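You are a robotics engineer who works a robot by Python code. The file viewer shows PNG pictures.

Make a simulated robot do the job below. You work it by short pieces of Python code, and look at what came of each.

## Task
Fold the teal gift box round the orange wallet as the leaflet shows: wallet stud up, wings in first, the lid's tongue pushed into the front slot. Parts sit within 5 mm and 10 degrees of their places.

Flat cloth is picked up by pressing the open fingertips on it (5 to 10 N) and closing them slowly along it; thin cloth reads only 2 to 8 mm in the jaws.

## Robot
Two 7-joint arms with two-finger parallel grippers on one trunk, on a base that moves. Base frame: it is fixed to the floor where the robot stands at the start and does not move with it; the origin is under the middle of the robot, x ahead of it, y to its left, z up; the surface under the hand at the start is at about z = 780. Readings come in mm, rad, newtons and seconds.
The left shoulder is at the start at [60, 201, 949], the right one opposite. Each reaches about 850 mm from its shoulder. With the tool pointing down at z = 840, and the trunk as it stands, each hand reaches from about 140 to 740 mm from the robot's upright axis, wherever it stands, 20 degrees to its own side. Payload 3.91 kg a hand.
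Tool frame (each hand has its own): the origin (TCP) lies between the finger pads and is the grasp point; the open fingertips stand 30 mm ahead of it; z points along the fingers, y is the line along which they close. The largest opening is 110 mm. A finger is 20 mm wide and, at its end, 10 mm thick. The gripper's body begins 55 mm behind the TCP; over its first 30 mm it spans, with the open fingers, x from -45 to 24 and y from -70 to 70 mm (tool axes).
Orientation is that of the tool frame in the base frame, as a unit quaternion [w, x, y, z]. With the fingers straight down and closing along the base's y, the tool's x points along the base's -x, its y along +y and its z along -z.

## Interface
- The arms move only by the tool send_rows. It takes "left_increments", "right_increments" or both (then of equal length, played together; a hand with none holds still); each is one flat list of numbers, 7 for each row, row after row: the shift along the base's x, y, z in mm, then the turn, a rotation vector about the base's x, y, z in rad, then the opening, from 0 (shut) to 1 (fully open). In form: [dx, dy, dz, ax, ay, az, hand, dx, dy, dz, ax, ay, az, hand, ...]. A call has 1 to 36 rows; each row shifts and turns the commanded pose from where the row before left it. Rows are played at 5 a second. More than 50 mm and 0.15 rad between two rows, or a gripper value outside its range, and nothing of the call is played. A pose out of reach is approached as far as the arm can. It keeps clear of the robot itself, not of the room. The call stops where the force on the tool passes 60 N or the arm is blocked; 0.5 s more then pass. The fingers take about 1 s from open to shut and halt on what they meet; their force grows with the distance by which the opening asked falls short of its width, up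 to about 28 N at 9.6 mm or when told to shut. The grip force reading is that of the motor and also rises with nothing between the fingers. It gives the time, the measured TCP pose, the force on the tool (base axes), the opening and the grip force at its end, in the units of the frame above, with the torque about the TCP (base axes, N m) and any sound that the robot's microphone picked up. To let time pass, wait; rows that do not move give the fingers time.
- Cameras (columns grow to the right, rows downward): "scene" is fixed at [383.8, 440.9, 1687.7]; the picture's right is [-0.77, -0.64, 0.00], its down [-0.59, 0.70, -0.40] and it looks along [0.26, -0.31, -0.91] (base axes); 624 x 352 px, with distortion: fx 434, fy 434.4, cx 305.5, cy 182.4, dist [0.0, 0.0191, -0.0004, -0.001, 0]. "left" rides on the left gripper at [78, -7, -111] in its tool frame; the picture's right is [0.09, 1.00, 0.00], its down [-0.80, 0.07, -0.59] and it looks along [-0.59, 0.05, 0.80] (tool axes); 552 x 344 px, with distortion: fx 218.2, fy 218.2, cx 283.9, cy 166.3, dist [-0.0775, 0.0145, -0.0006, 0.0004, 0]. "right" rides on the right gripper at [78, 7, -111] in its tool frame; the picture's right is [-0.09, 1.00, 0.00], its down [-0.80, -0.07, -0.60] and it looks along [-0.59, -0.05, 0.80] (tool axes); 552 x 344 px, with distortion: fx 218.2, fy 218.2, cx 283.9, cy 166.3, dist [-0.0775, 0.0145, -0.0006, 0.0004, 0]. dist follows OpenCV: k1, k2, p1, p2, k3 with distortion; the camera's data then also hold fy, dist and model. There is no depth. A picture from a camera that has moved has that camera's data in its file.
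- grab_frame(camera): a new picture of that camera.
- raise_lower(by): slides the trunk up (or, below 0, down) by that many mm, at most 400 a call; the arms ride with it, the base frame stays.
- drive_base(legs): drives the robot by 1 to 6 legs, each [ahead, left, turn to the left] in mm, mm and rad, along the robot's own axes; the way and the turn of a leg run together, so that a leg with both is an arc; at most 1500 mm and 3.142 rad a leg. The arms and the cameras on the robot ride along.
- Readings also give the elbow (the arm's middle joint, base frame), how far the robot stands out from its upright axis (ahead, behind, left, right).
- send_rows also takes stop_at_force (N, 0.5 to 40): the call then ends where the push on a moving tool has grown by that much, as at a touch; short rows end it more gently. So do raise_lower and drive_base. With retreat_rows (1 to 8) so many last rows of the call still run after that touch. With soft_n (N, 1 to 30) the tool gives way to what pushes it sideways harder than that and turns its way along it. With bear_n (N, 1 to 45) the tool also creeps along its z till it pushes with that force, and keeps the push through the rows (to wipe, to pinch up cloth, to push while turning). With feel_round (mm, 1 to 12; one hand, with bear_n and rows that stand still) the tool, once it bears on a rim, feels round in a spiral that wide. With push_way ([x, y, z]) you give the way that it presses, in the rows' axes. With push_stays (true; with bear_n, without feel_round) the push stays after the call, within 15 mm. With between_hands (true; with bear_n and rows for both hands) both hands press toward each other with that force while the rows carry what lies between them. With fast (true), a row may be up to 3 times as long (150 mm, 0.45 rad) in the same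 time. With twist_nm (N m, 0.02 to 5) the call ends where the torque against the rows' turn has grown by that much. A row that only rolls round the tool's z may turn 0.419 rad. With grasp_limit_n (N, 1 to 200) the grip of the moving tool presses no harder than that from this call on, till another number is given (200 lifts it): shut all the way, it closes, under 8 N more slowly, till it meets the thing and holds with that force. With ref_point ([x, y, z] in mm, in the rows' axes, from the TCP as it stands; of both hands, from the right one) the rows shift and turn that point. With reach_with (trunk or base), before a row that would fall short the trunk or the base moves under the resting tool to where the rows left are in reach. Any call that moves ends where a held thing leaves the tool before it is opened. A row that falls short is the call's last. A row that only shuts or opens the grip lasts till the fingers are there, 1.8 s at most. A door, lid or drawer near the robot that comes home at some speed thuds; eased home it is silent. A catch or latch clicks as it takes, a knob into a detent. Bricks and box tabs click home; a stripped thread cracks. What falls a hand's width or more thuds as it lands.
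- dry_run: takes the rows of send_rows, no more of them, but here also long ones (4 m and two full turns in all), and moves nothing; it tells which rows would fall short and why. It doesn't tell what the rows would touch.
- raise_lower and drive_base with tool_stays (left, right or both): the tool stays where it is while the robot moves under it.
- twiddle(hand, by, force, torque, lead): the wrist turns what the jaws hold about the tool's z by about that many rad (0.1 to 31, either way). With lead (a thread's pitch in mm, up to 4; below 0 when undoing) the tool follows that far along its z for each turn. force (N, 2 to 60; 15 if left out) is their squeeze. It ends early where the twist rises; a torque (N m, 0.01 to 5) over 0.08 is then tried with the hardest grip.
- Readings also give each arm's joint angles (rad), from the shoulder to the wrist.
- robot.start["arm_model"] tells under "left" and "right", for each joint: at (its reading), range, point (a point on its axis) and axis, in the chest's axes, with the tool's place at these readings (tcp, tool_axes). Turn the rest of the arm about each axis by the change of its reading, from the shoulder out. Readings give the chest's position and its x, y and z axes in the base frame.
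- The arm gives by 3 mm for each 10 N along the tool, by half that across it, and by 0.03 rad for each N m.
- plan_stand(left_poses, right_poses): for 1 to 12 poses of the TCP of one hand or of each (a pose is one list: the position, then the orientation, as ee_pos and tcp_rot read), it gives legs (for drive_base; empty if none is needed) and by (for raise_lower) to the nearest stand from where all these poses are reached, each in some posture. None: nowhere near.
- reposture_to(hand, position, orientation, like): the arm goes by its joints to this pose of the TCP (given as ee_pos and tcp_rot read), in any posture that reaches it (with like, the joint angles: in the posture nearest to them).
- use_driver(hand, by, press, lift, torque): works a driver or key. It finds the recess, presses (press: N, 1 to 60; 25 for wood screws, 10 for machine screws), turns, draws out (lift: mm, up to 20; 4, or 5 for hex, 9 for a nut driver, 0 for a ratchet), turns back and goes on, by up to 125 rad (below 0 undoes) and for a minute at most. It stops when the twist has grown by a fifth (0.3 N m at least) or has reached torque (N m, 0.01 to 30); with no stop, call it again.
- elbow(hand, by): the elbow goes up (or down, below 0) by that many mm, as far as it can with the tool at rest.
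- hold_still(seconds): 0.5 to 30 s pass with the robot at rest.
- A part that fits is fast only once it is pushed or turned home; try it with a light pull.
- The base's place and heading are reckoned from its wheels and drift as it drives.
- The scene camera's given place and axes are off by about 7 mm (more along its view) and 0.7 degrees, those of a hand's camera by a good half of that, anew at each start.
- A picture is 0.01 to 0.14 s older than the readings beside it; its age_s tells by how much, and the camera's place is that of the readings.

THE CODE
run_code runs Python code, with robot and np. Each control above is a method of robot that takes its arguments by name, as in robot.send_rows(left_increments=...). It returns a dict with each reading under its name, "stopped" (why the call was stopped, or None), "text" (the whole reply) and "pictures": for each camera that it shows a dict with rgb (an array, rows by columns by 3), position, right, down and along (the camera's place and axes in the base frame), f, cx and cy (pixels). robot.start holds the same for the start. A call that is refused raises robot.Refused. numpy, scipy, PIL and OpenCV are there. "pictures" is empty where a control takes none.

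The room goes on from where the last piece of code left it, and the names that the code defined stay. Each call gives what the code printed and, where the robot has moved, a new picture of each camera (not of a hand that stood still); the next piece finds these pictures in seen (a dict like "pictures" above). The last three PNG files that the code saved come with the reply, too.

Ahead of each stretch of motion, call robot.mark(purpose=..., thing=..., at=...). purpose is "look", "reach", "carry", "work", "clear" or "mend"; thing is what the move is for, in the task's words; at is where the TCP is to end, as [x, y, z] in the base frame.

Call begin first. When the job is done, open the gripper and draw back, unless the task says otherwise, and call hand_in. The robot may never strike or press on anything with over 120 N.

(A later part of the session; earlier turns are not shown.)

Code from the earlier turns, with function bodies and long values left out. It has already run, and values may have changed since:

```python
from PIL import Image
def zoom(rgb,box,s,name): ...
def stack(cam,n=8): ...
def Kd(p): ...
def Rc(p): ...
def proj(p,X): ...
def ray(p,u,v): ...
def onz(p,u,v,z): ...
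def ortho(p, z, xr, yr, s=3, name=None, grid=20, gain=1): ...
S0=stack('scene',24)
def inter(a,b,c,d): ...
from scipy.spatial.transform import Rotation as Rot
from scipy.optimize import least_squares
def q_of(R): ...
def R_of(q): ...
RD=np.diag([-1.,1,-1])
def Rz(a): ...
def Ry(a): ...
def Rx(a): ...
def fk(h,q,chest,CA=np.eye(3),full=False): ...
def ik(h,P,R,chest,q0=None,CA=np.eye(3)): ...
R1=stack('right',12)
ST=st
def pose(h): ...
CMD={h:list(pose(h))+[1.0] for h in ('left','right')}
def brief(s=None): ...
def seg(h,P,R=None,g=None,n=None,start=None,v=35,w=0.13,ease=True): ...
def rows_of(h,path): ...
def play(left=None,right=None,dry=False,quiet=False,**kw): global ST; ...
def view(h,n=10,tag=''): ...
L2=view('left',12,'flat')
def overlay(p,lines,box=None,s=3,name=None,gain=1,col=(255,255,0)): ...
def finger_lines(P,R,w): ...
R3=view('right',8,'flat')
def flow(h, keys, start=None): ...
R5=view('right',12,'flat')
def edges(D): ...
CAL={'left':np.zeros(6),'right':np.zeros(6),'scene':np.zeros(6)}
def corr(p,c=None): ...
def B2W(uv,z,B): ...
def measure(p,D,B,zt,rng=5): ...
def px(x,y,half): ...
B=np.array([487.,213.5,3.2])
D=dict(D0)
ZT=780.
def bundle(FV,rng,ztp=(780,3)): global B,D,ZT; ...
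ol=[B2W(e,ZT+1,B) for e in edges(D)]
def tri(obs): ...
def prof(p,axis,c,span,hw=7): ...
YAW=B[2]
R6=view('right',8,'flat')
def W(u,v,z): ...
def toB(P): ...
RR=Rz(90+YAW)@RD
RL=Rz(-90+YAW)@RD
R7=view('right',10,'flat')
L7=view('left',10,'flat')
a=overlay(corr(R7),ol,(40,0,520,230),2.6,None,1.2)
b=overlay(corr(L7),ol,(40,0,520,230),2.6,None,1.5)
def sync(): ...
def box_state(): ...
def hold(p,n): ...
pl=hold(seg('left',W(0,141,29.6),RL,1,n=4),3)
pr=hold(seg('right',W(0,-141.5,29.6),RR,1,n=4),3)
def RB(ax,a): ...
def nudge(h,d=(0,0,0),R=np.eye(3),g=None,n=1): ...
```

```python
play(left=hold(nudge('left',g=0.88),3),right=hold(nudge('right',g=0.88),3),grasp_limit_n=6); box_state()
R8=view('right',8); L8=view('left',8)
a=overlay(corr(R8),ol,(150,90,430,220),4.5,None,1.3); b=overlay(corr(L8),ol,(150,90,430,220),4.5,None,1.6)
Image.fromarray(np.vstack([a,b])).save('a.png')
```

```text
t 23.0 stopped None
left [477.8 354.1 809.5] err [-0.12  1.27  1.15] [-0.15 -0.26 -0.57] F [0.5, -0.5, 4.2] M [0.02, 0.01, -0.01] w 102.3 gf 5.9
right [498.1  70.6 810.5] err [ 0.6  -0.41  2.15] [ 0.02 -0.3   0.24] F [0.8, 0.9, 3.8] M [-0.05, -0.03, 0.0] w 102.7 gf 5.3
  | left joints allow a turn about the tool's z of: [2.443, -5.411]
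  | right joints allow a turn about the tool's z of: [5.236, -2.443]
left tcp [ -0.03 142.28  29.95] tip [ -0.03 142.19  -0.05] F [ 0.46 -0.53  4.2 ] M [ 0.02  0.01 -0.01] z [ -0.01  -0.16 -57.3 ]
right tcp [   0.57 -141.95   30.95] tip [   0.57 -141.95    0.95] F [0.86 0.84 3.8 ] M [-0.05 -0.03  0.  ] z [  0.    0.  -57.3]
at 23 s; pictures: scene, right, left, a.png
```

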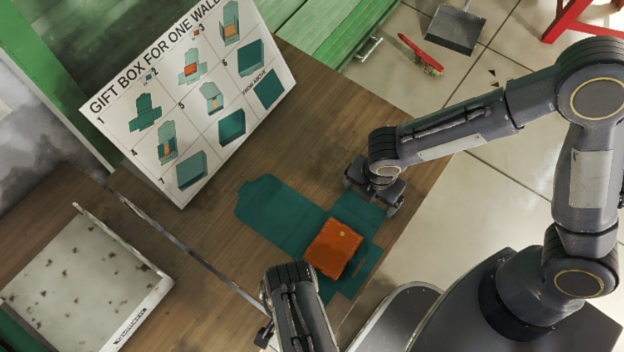

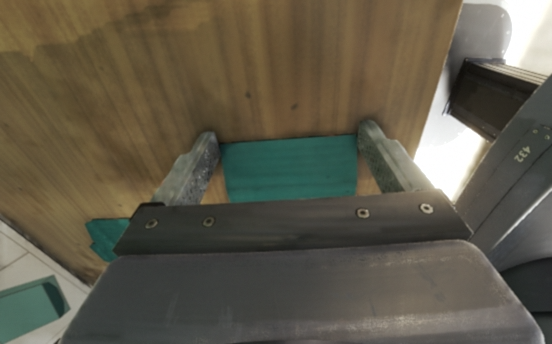

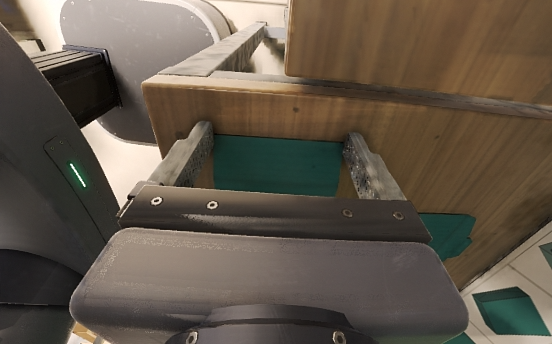

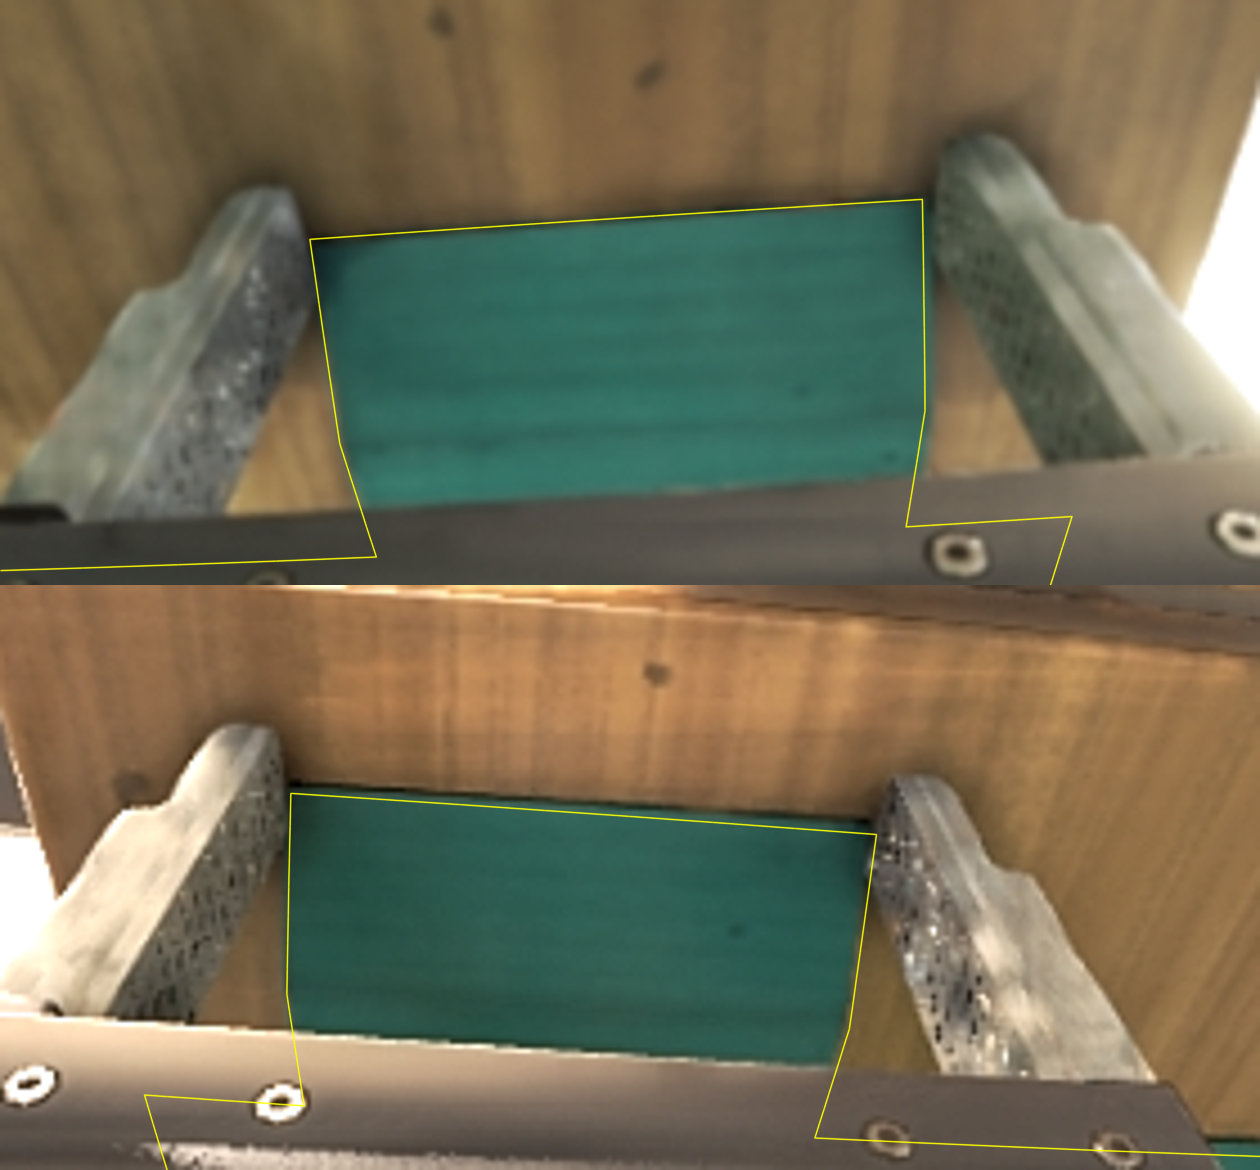

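```python
ZO={'left':-0.3,'right':0.4}
def wingpose(h,v,z,lean=0,g=None,u=0):
    # (v,z): place of the fingertips' inner lower edge, v>0 measured to own side; lean: hand leans outward
    s=1 if h=='left' else -1
    R=RB('u',-s*lean)@(Rz(-s*90+B[2])@RD)
    return [W(u,s*v,z+ZO[h])-R@np.array([-10,0,30.]),R,CMD[h][2] if g is None else g]
def arc(h,ths,r,lean=0,v0=64.3): return [wingpose(h,v0+r*np.cos(np.radians(t)),r*np.sin(np.radians(t)),lean) for t in ths]
robot.mark(purpose="work",thing="wings of the gift box",at=list(W(0,-75,97)))
ths=[1.5,4,8,13,19,25,30]
play(left=hold(arc('left',ths,66.7),2),right=hold(arc('right',ths,67.2),2)); box_state()
def look(hs=('right','left'),sbox=(220,140,420,330),n=6,gain=1.4,lines=()):
    out={}
    p=view('scene',n); out['scene']=p; overlay(corr(p),lines,sbox,5,'a.png',gain)
    for h,f in zip(hs,('b.png','c.png')):
        p=view(h,n); out[h]=p; overlay(corr(p),lines,(60,0,510,240),3,f,gain)
    return out
V=look()
```

```text
t 24.8 stopped stopped in row 8 (left hand): the held thing left the tool; the commanded pose is now the measured one
left [478.4 346.9 842.8] err [-0.13  2.99  0.2 ] [-0.16 -0.01 -0.57] F [1.4, -0.3, -0.2] M [-0.03, 0.02, -0.02] w 97.0 gf 0.1
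right [495.   81.7 844.5] err [-1.87  1.71  0.95] [0.   0.   0.24] F [0.8, 0.4, 1.2] M [0.02, 0.02, -0.02] w 97.3 gf 0.1
  | left joints allow a turn about the tool's z of: [2.618, -5.411]
  | right joints allow a turn about the tool's z of: [5.236, -2.443]
  | stopped in row 8 (left hand): the held thing left the tool; the commanded pose is now the measured one
left tcp [  0.07 135.05  63.25] tip [  0.07 134.97  33.25] F [ 1.38 -0.4  -0.2 ] M [-0.03  0.02 -0.02] z [ -0.01  -0.16 -57.3 ]
right tcp [  -1.75 -130.66   64.95] tip [  -1.75 -130.66   34.95] F [0.83 0.34 1.2 ] M [ 0.02  0.02 -0.02] z [  0.    0.  -57.3]
at 25 s; pictures: scene, right, left, a.png, b.png, c.png
```

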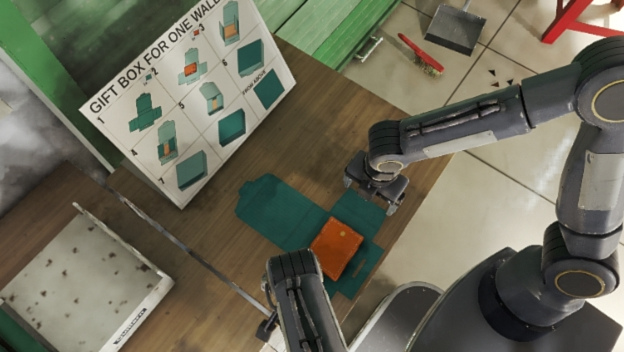

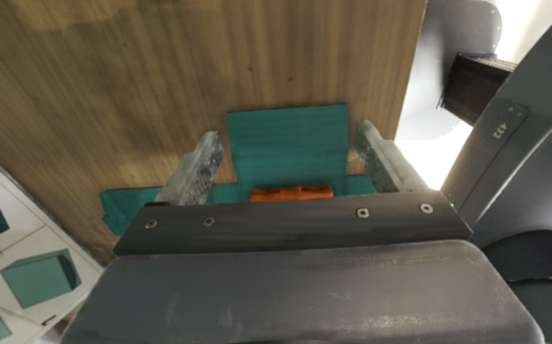

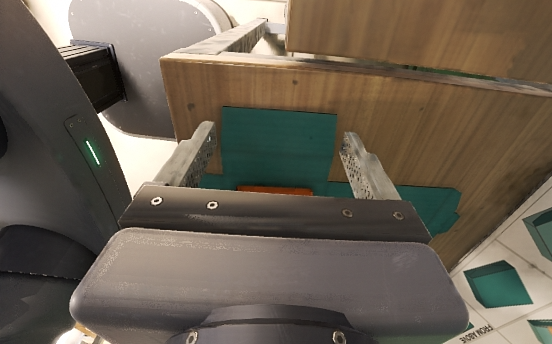

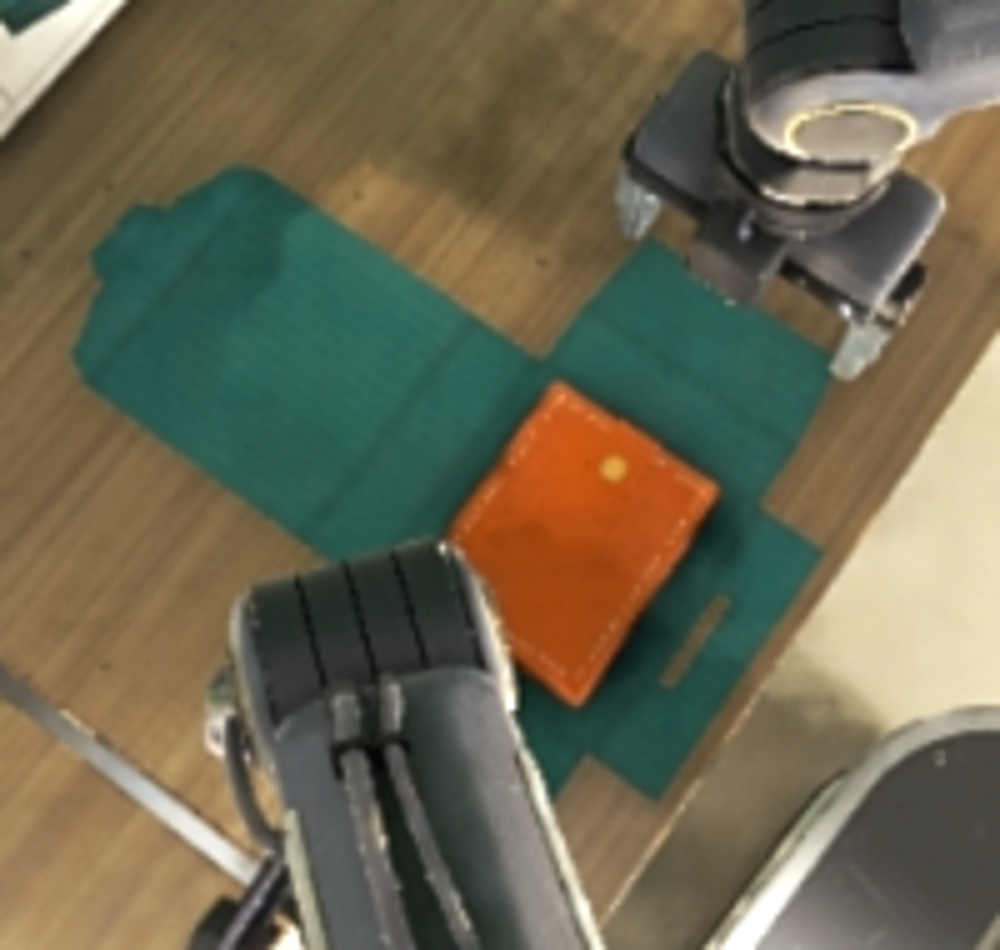

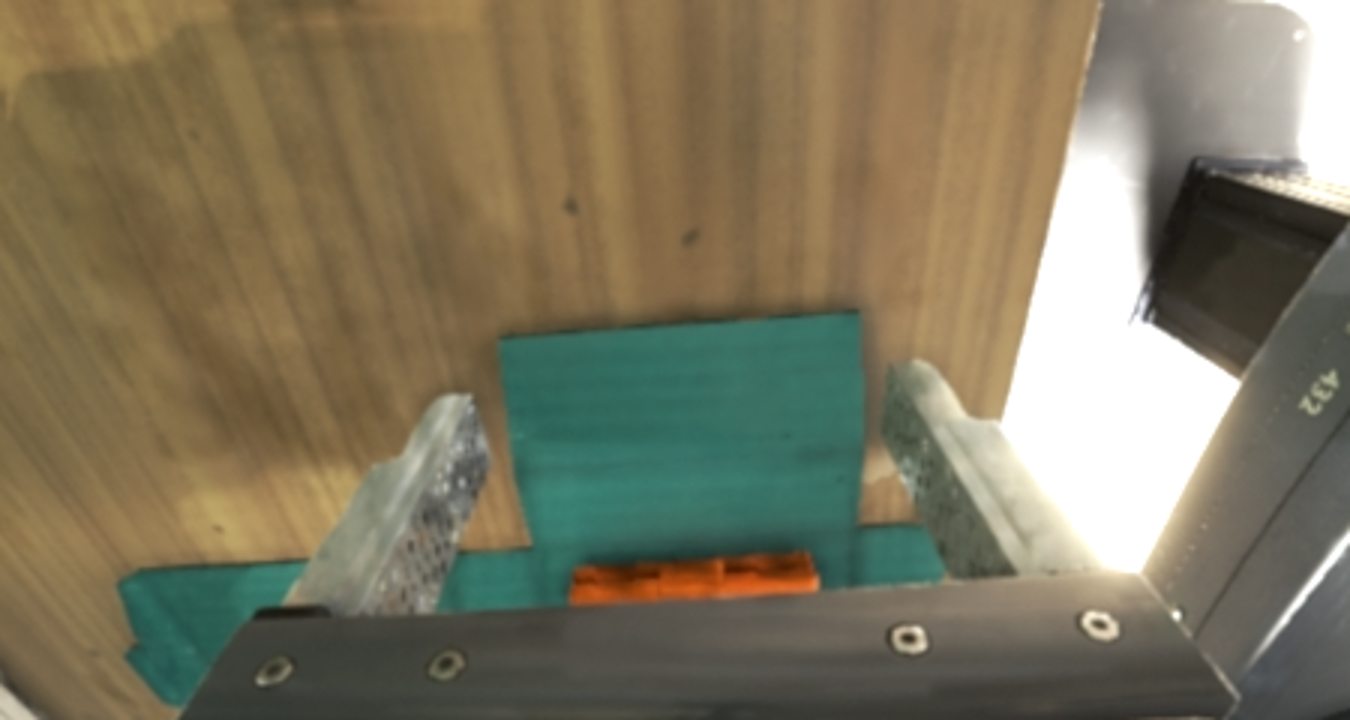

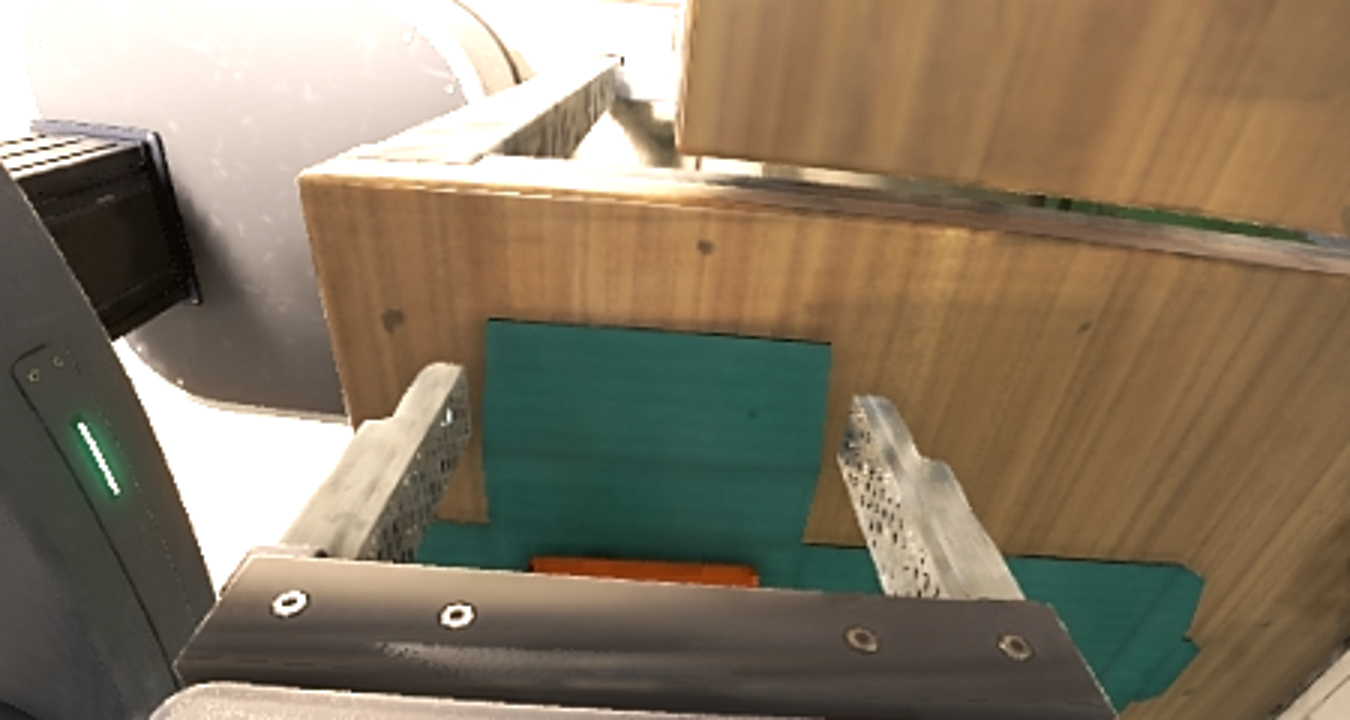

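```python
TH=1.2
# hinge: name -> (parent, point(u,v), outward dir)
HG={'wl':('base',(0,64.3),(0,1)),'gl':('wl',(0,96),(0,1)),'wr':('base',(0,-64.3),(0,-1)),'gr':('wr',(0,-96),(0,-1)),
    'fr':('base',(-57.5,0),(-1,0)),'bk':('base',(57.5,0),(1,0)),'lid':('bk',(91.7,0),(1,0)),'flap':('lid',(209.6,0),(1,0)),'tg':('flap',(234.4,0),(1,0))}
def sym(h): return h+[(u,-v) for u,v in h[::-1]]
POLY={'base':sym([(-57.5,64.3),(57.5,64.3)]),'wl':[(-55.9,64.3),(-55.9,96),(55.9,96),(55.9,64.3)],'gl':[(-55.9,96),(-50.2,141.7),(50.2,141.7),(55.9,96)],
 'fr':sym([(-90.7,64.8),(-57.5,64.8)]),'bk':sym([(57.5,63.8),(91.7,63.8)]),'lid':sym([(91.7,63.8),(209.6,63.8)]),
 'flap':sym([(209.6,63.8),(211.1,63.8),(224.3,57),(234.4,28.5)]),'tg':sym([(234.4,23.4),(248,16.9)])}
POLY['wr']=[(u,-v) for u,v in POLY['wl'][::-1]]; POLY['gr']=[(u,-v) for u,v in POLY['gl'][::-1]]
SLOT=sym([(-69.8,23.6),(-63.2,23.6)])
ANG={k:0. for k in HG}
def pan(name,uv,A=None,B_=None,w=0.,world=True):
    A=A or ANG; B_=B if B_ is None else B_
    uv=np.atleast_2d(np.array(uv,float)); X=np.c_[uv,np.zeros(len(uv))+TH/2+w]
    while name!='base':
        par,pt,d=HG[name]; o=np.array([*pt,TH/2]); ax=np.cross([*d,0],[0,0,1.])
        X=(X-o)@Rot.from_rotvec(ax*np.radians(A[name])).as_matrix().T+o; name=par
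    return X@Rz(B_[2]).T+[B_[0],B_[1],ZT] if world else X
def model_lines(A=None,B_=None,only=None):
    L=[pan(k,P+P[:1],A,B_) for k,P in POLY.items() if only is None or k in only]
    if only is None or 'fr' in only: L.append(pan('fr',SLOT+SLOT[:1],A,B_))
    return L
def fitpts(obs,free,fitB=True,apply=True):
    # obs: (picture, panel, (u,v), (px,py))
    global B
    def un(x): return (x[:3] if fitB else B),{**ANG,**dict(zip(free,x[3:]))}
    x0=np.r_[B,[ANG[k] for k in free]]
    def f(x):
        B_,A=un(x); return np.r_[np.concatenate([proj(corr(p),pan(n,uv,A,B_)[0])-np.array(q) for p,n,uv,q in obs]),(x-x0)*.01]
    s=least_squares(f,x0); B_,A=un(s.x); print('B',B_,{k:round(A[k],1) for k in free},'res',s.fun[:-len(x0)].round(1))
    if apply: B=np.array(B_); ANG.update(A)
def hp(x,y): return (60+(x+.5)/3-.5,(y+.5)/3-.5)
def sp(x,y,b=(220,140),s=5): return (b[0]+(x+.5)/s-.5,b[1]+(y+.5)/s-.5)
for rng in (3,3): bundle([S0,R1,R3,R5,R6,R7,L2,L7],rng,(780,.4))
print({k:round(float(v),1) for k,v in D.items()}); print({h:np.r_[c[:3],np.degrees(c[3:])] for h,c in CAL.items()})
ml=model_lines()
overlay(corr(V['scene']),ml,(220,140,420,330),5,'a.png',1.4)
overlay(corr(V['right']),ml,(60,0,510,240),3,'b.png',1.4);overlay(corr(V['left']),ml,(60,0,510,240),3,'c.png',1.4)
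```

```text
[(198, 0.09), (128, 0.11), (32, 0.08), (84, 0.18), (69, 0.14), (50, 0.11), (141, 0.14), (56, 0.14)] [487.15 212.64   3.9 ] 779.6273586437235 [0.26 0.28 0.09 0.32]
[(200, 0.09), (130, 0.13), (36, 0.1), (86, 0.19), (73, 0.17), (54, 0.11), (140, 0.15), (61, 0.12)] [487.02 212.59   3.9 ] 779.6342015439967 [0.26 0.28 0.09 0.32]
{'a': 56.1, 'bf': 64.8, 'bl': 63.8, 'uf': -90.6, 'vw': 95.3, 'vt': 141.7, 'at': 50.3, 'ul': 211.0, 'u1': 224.3, 'v1': 56.6, 'u2': 234.3, 'v2': 28.5, 'v3': 23.3, 'u3': 247.7, 'v4': 17.0, 's0': -63.1, 's1': -69.4, 'sv': 23.5}
{'left': array([ 2.48,  0.2 , -6.91,  0.34, -0.09, -0.1 ]), 'right': array([-1.1 , -0.68,  1.75,  0.05, -0.28,  0.45]), 'scene': array([-1.13,  0.57,  5.86,  0.24, -0.75,  0.33])}
at 25 s; pictures: a.png, b.png, c.png
```

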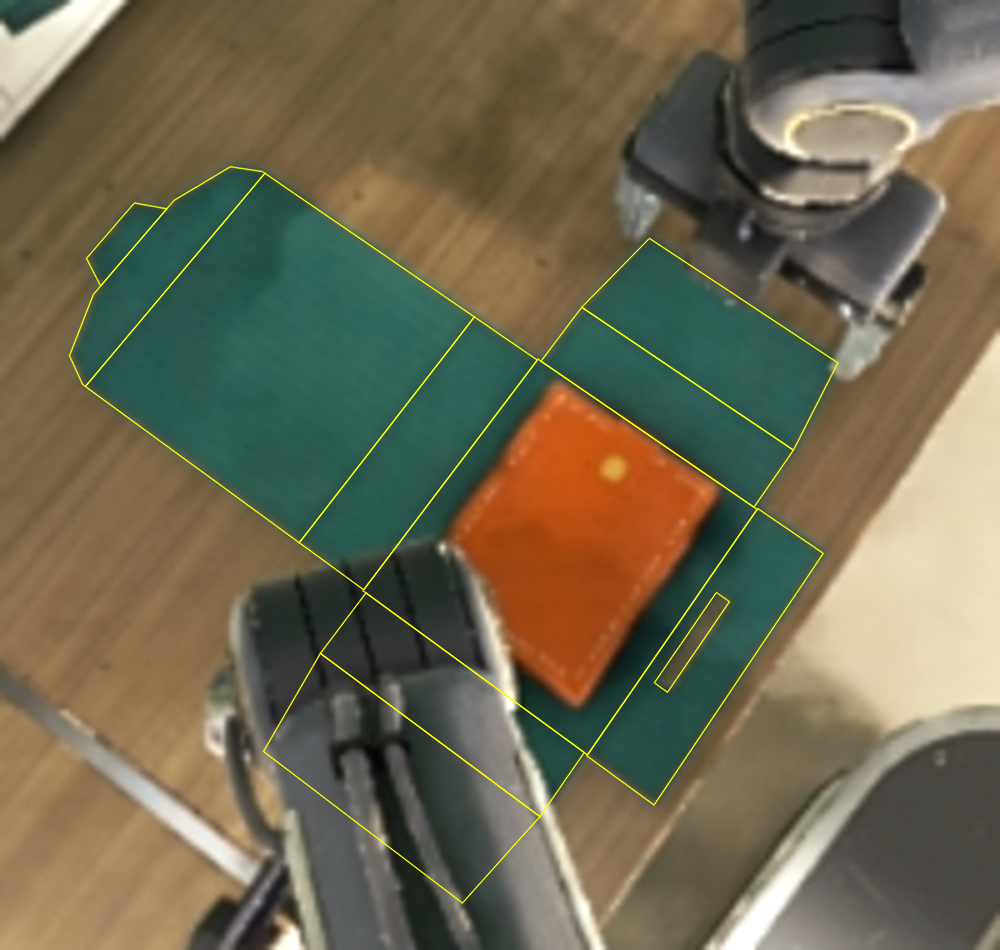

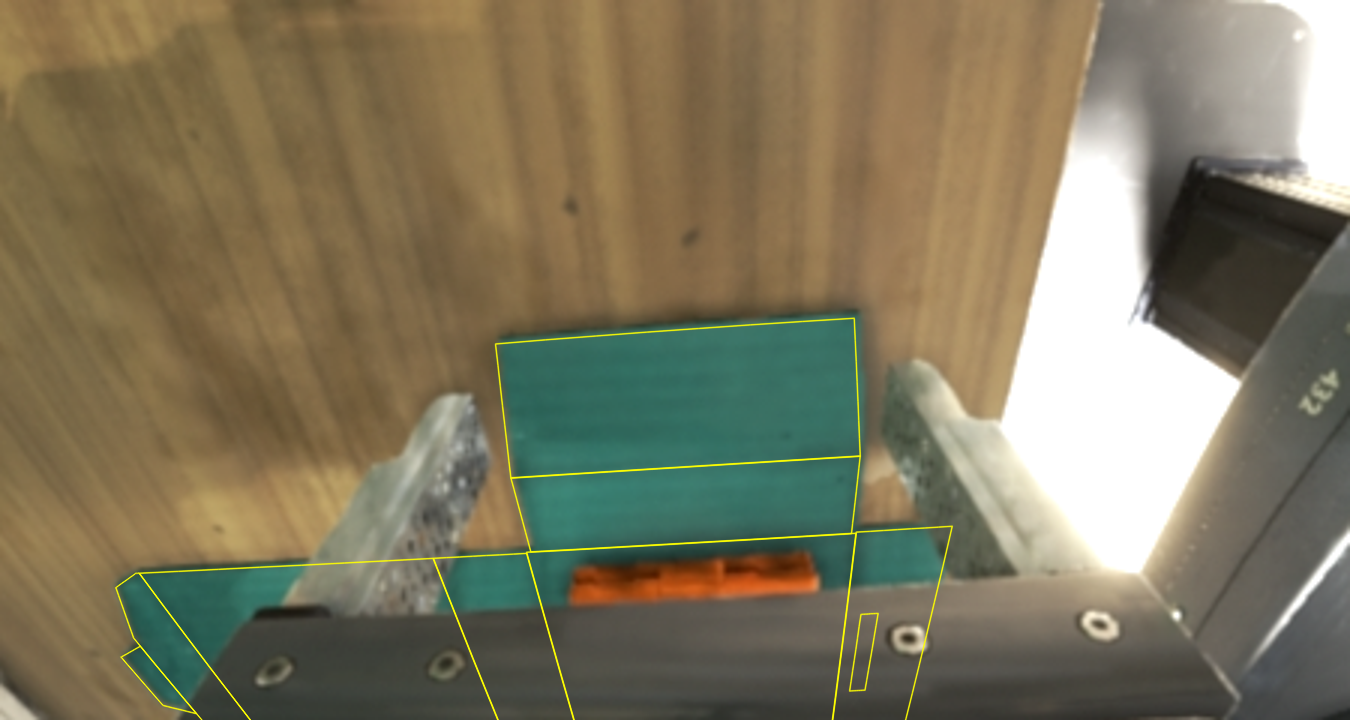

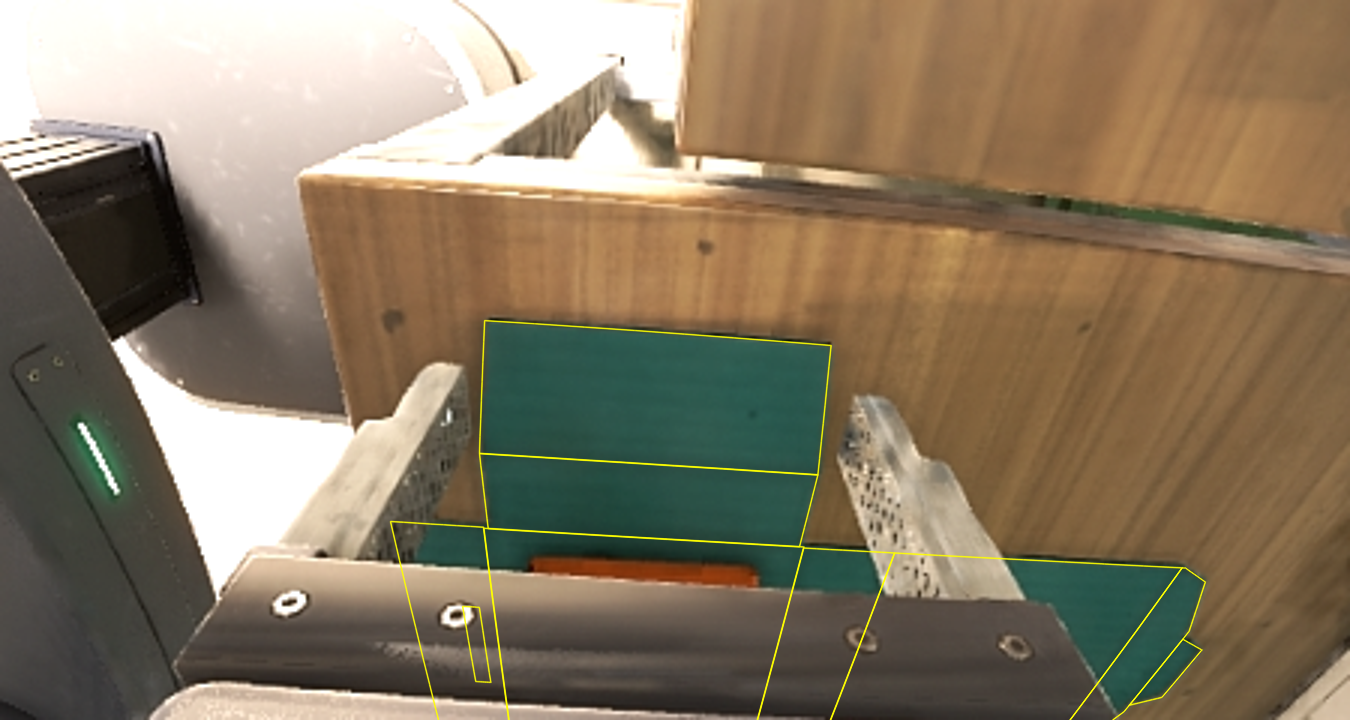

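```python
def orthoB(p,z,ur,vr,s=4,gain=1.3,grid=10,name=None):
    q=dict(corr(p)); R=Rz(-B[2]); q['position']=R@(q['position']-[B[0],B[1],ZT])
    for k in ('right','down','along'): q[k]=R@q[k]
    return ortho(q,z,ur,vr,s,name,grid,gain)
Image.fromarray(np.vstack([orthoB(p,0,(-130,-60),(-190,190),4,g,10) for p,g in ((S0,1.1),(L2,1.4),(R5,1),(V['right'],1),(V['left'],1))])).save('a.png')
```

```text
at 25 s; pictures: a.png
```

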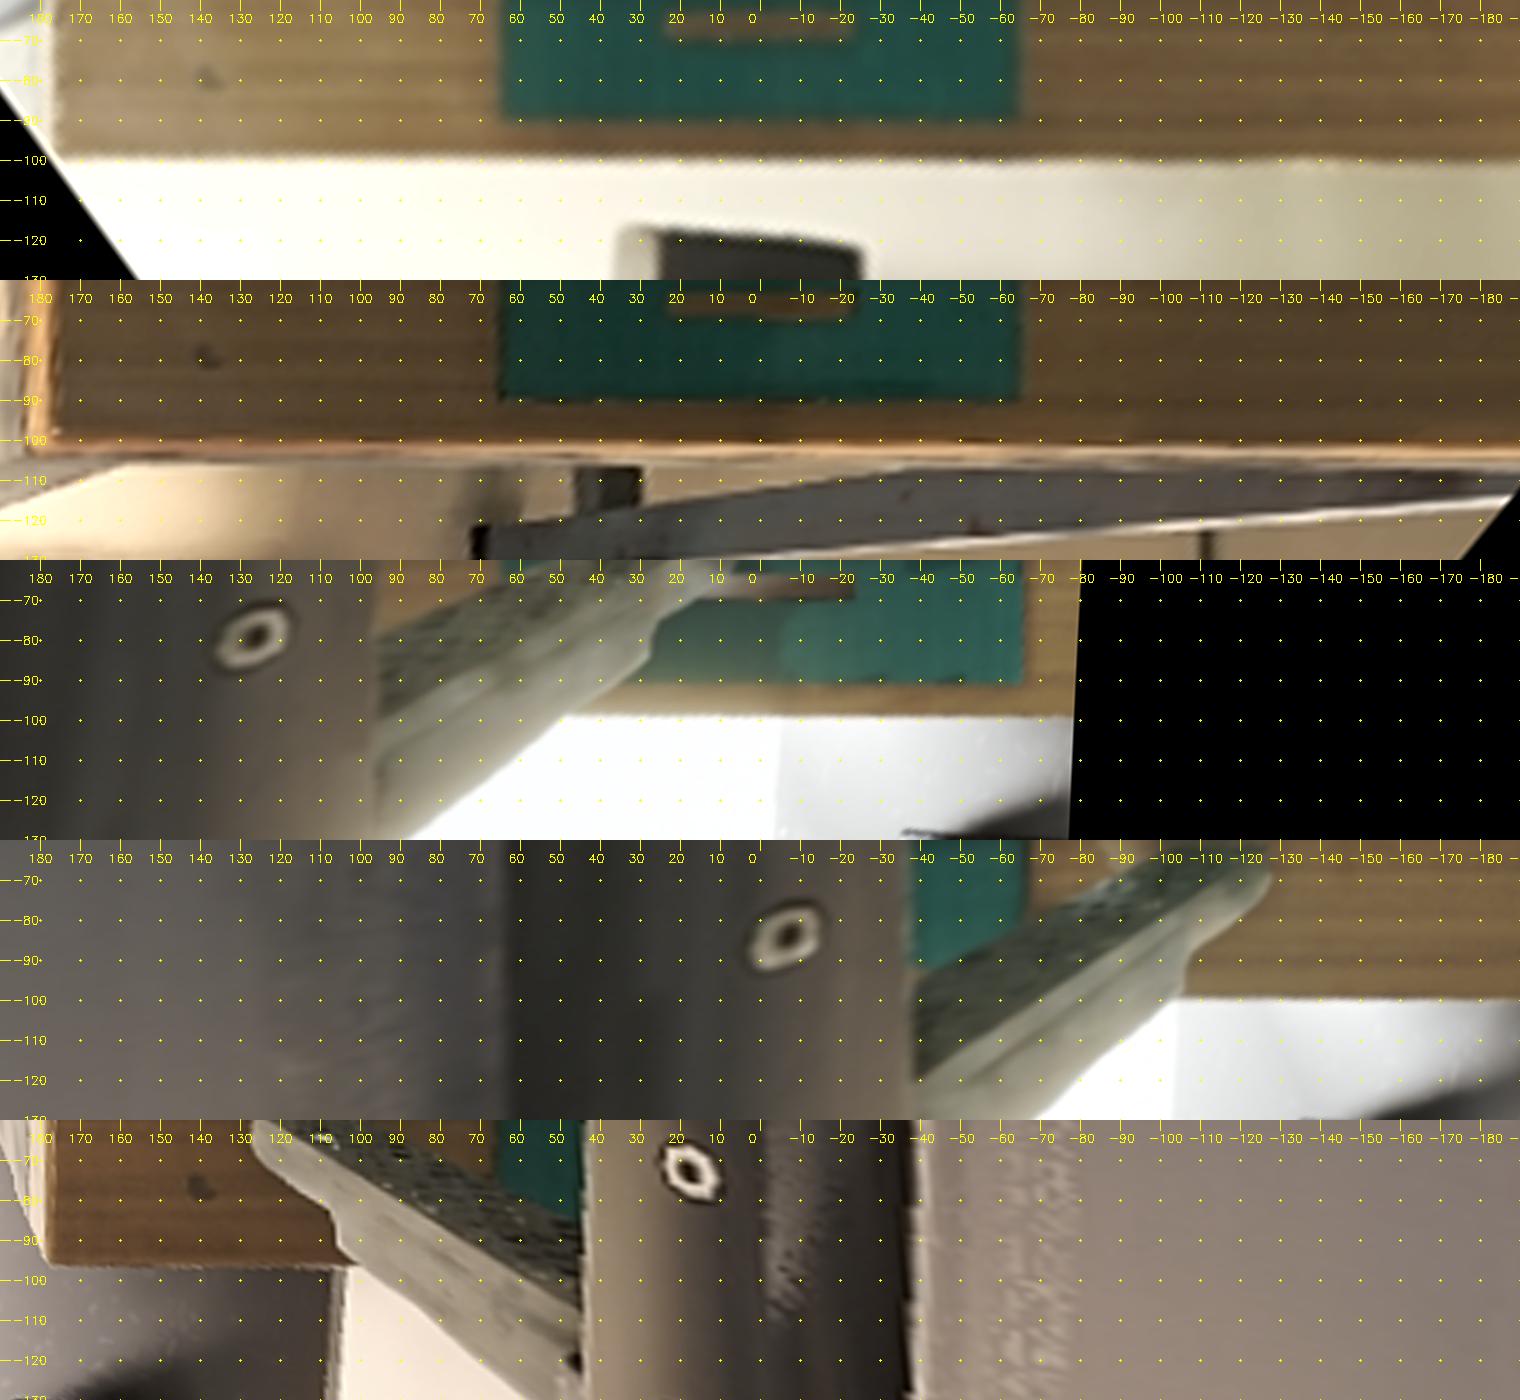

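```python
B_home=B.copy(); EDGE=W(-101.5,0,0)
robot.mark(purpose="reach",thing="teal gift box",at=list(W(12,-125,31)))
P_={h:seg(h,*wingpose(h,115,7,0,0,12)[:2],n=5) for h in CMD}
for h in P_:
    for r in P_[h]: r[2]=0
play(**P_,grasp_limit_n=15,quiet=True)
P_={h:hold(seg(h,*wingpose(h,115,-0.3,0,0,12),n=4),3) for h in CMD}
play(**P_,stop_at_force=10); box_state()
```

```text
t 28.3 stopped None
left [491.  335.7 811.8] err [ 0.5  -2.42  2.77] [ 0.    0.   -0.09] F [-0.1, -0.2, 7.2] M [-0.02, -0.02, -0.01] w 11.6 gf 0.0
right [508.6  87.7 811.3] err [ 1.12 -1.    1.57] [0.   0.   0.08] F [-0.8, -0.7, 8.3] M [0.0, -0.03, 0.01] w 11.4 gf 0.1
  | left joints allow a turn about the tool's z of: [2.443, -5.236]
  | right joints allow a turn about the tool's z of: [5.236, -2.443]
left tcp [ 12.34 122.55  32.17] tip [ 12.34 122.55   2.17] F [-0.11 -0.19  7.2 ] M [-0.02 -0.02 -0.01] z [  0.    0.  -57.3]
right tcp [  13.05 -126.07   31.67] tip [  13.05 -126.07    1.67] F [-0.85 -0.64  8.3 ] M [-0.   -0.03  0.01] z [  0.    0.  -57.3]
at 28 s; pictures: scene, right, left
```

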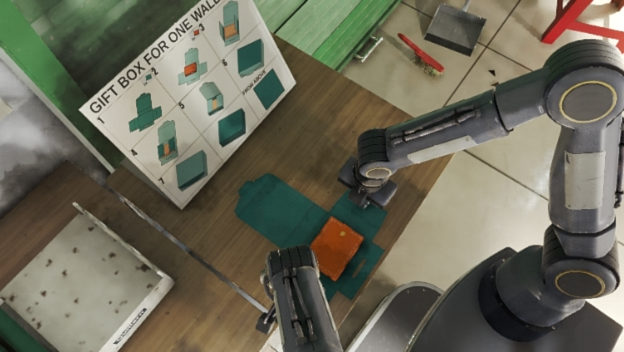

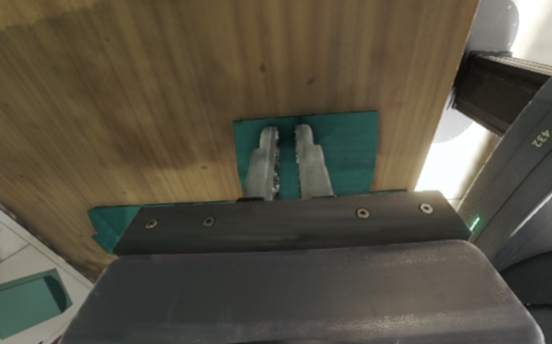

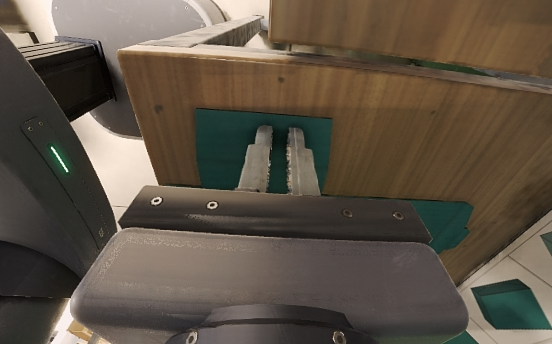

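```python
robot.mark(purpose="work",thing="teal gift box",at=list(W(-64,-125,31)))
play(left=nudge('left',(-30,0,.5),n=5),right=nudge('right',(-30,0,.8),n=5)); box_state()
V=look(lines=model_lines(B_=np.r_[W(-30,0,0)[:2],B[2]]))
```

```text
t 29.9 stopped None
left [460.5 333.9 811.6] err [-0.07 -2.18  2.07] [ 0.17 -0.32 -0.25] F [3.0, 0.4, 4.0] M [0.02, -0.04, 0.03] w 0.3 gf 1.0
right [480.3  85.6 810.6] err [ 2.75 -1.06  0.07] [ 0.01 -0.32 -0.01] F [2.9, 0.5, 4.4] M [-0.01, -0.07, 0.0] w 0.2 gf 0.1
  | left joints allow a turn about the tool's z of: [2.618, -5.236]
  | right joints allow a turn about the tool's z of: [5.236, -2.443]
left tcp [-18.21 122.83  31.97] tip [-18.04 122.91   1.97] F [3.02 0.2  4.  ] M [ 0.02 -0.04  0.03] z [  0.33   0.15 -57.3 ]
right tcp [ -15.33 -126.24   30.97] tip [ -15.16 -126.25    0.97] F [2.93 0.3  4.4 ] M [-0.01 -0.07  0.  ] z [  0.32  -0.01 -57.3 ]
at 30 s; pictures: scene, right, left, a.png, b.png, c.png
```

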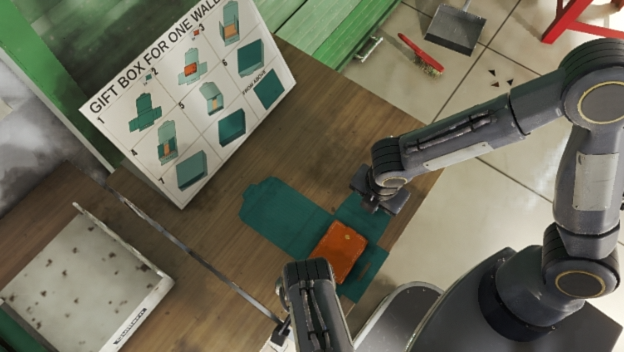

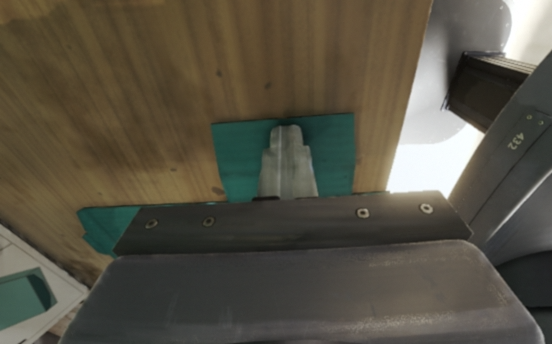

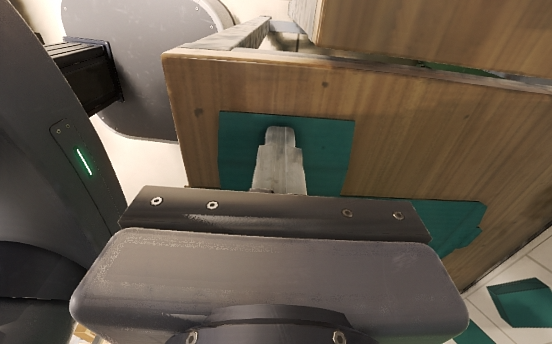

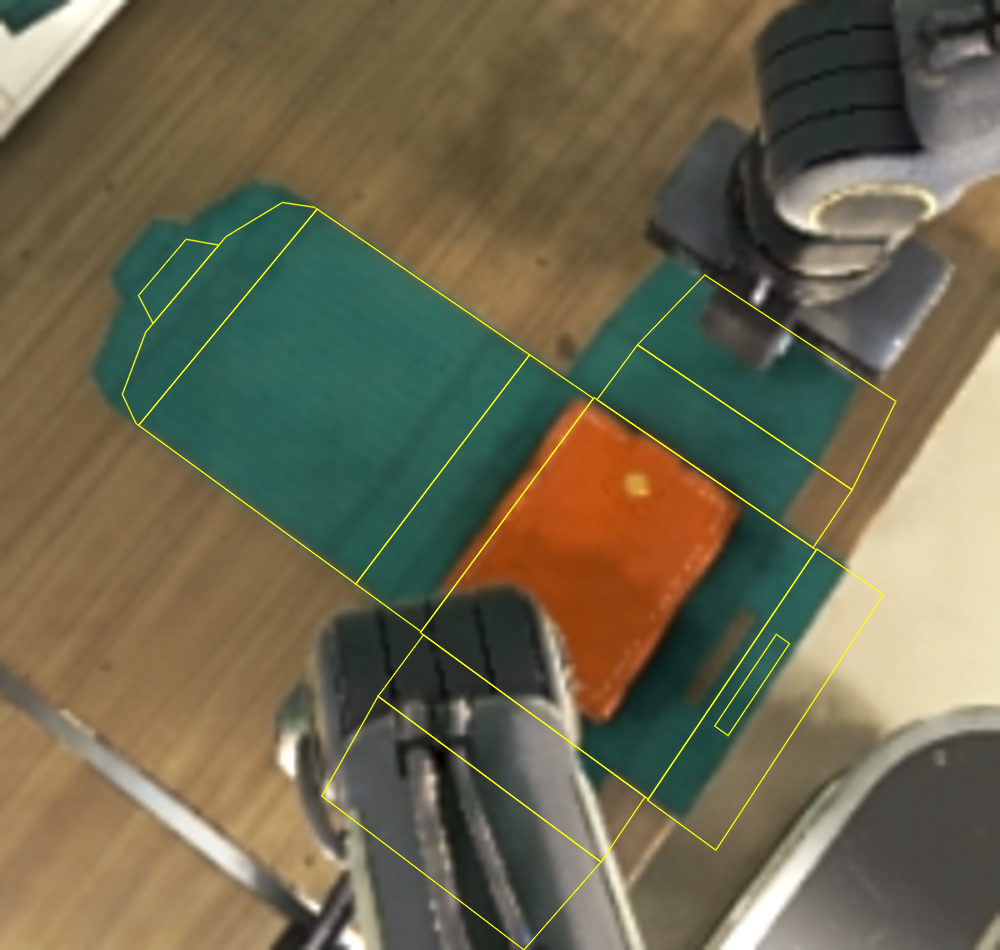

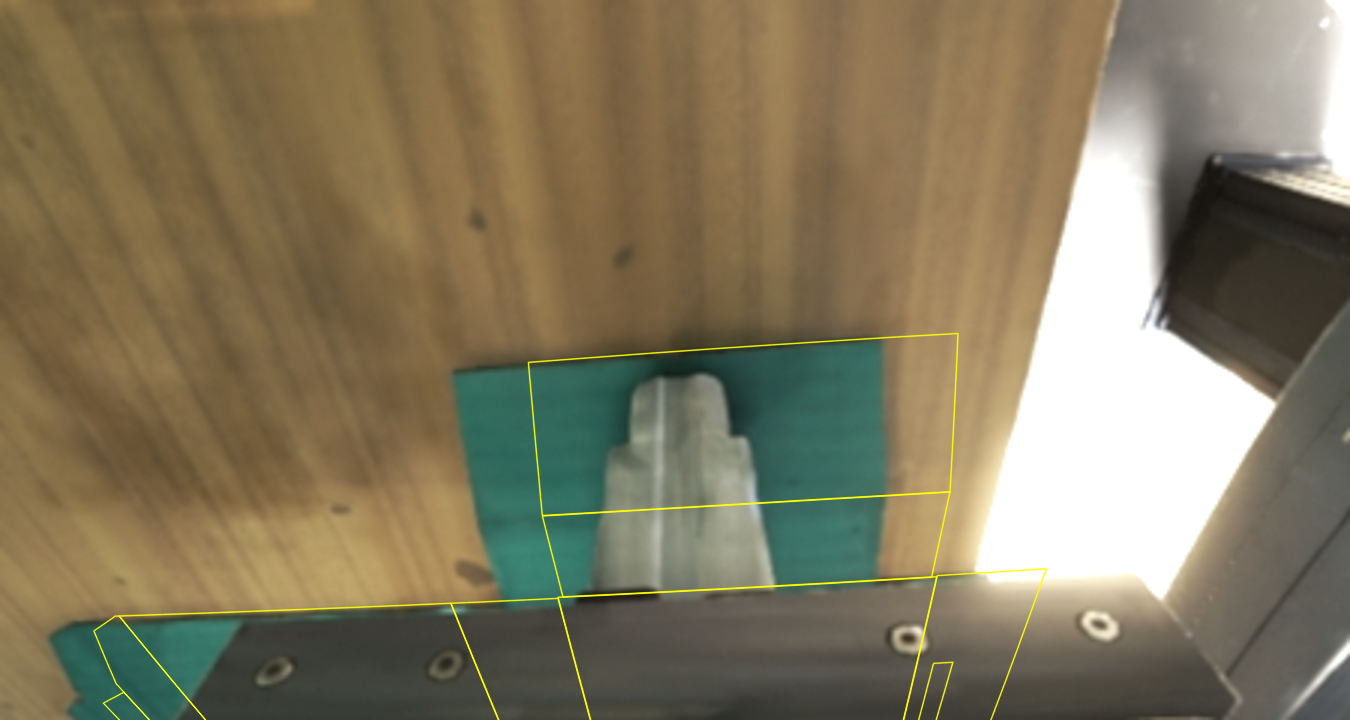

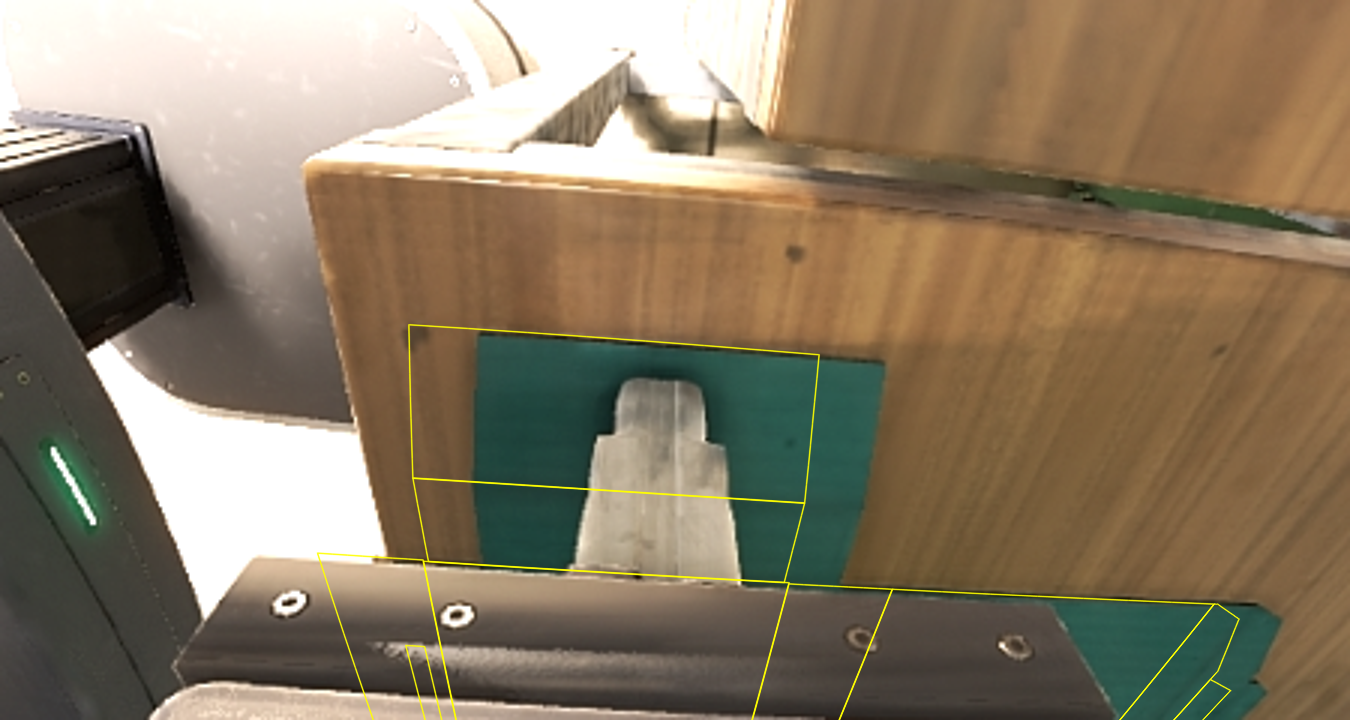

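```python
def fitflat(ps,B0,rngs=(8,4,3)):
    Bn=np.array(B0,float); E=edges(D)
    for rng in rngs:
        M=[measure(p,D,Bn,ZT,rng) for p in ps]
        def f(x):
            r=[]
            for p,m in zip(ps,M):
                if len(m)==0: continue
                k=m[:,0].astype(int); uv=E[k,0]+(E[k,1]-E[k,0])*m[:,1:2]
                r.append(((proj(corr(p),B2W(uv,ZT+.6,x))-m[:,2:4])*m[:,4:6]).sum(1))
            return np.concatenate(r)
        s=least_squares(f,Bn,loss='soft_l1',f_scale=.4); Bn=s.x
    print('fit',Bn,len(s.fun),np.median(abs(s.fun)).round(2),'moved',Rz(-B_home[2])[:2,:2]@(Bn-B_home)[:2]); return Bn
B=fitflat(list(V.values()),np.r_[W(-12.5,0,0)[:2],B[2]])
P_={}
for h in CMD:
    a=nudge(h,(0,0,-2.4),n=2); P_[h]=a+seg(h,a[-1][0]+Rz(B[2])@[-30,0,0],start=a[-1],n=6)
play(**P_); box_state()
V=look(lines=model_lines(B_=np.r_[W(-30,0,0)[:2],B[2]]))
```

```text
fit [474.72 211.55   4.18] 276 0.31 moved [-12.33  -0.21]
t 31.8 stopped None
left [434.4 330.2 811.5] err [ 3.76 -3.7   4.37] [-0.06 -0.73 -0.09] F [7.9, 2.0, 11.3] M [0.09, -0.19, 0.01] w 0.3 gf 0.7
right [451.   82.2 812.2] err [ 3.37 -2.27  4.07] [ 0.02 -0.49  0.08] F [5.8, -1.2, 9.4] M [-0.01, -0.13, 0.0] w 0.2 gf 0.0
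  | left joints allow a turn about the tool's z of: [2.793, -5.411]
  | right joints allow a turn about the tool's z of: [5.411, -2.618]
left tcp [-31.57 121.28  31.87] tip [-31.19 121.22   1.87] F [ 8.02  1.42 11.3 ] M [ 0.08 -0.2   0.01] z [  0.73  -0.11 -57.3 ]
right tcp [ -33.09 -127.27   32.57] tip [ -32.84 -127.28    2.57] F [ 5.7  -1.62  9.4 ] M [-0.02 -0.13  0.  ] z [  0.49  -0.02 -57.3 ]
at 32 s; pictures: scene, right, left, a.png, b.png, c.png
```

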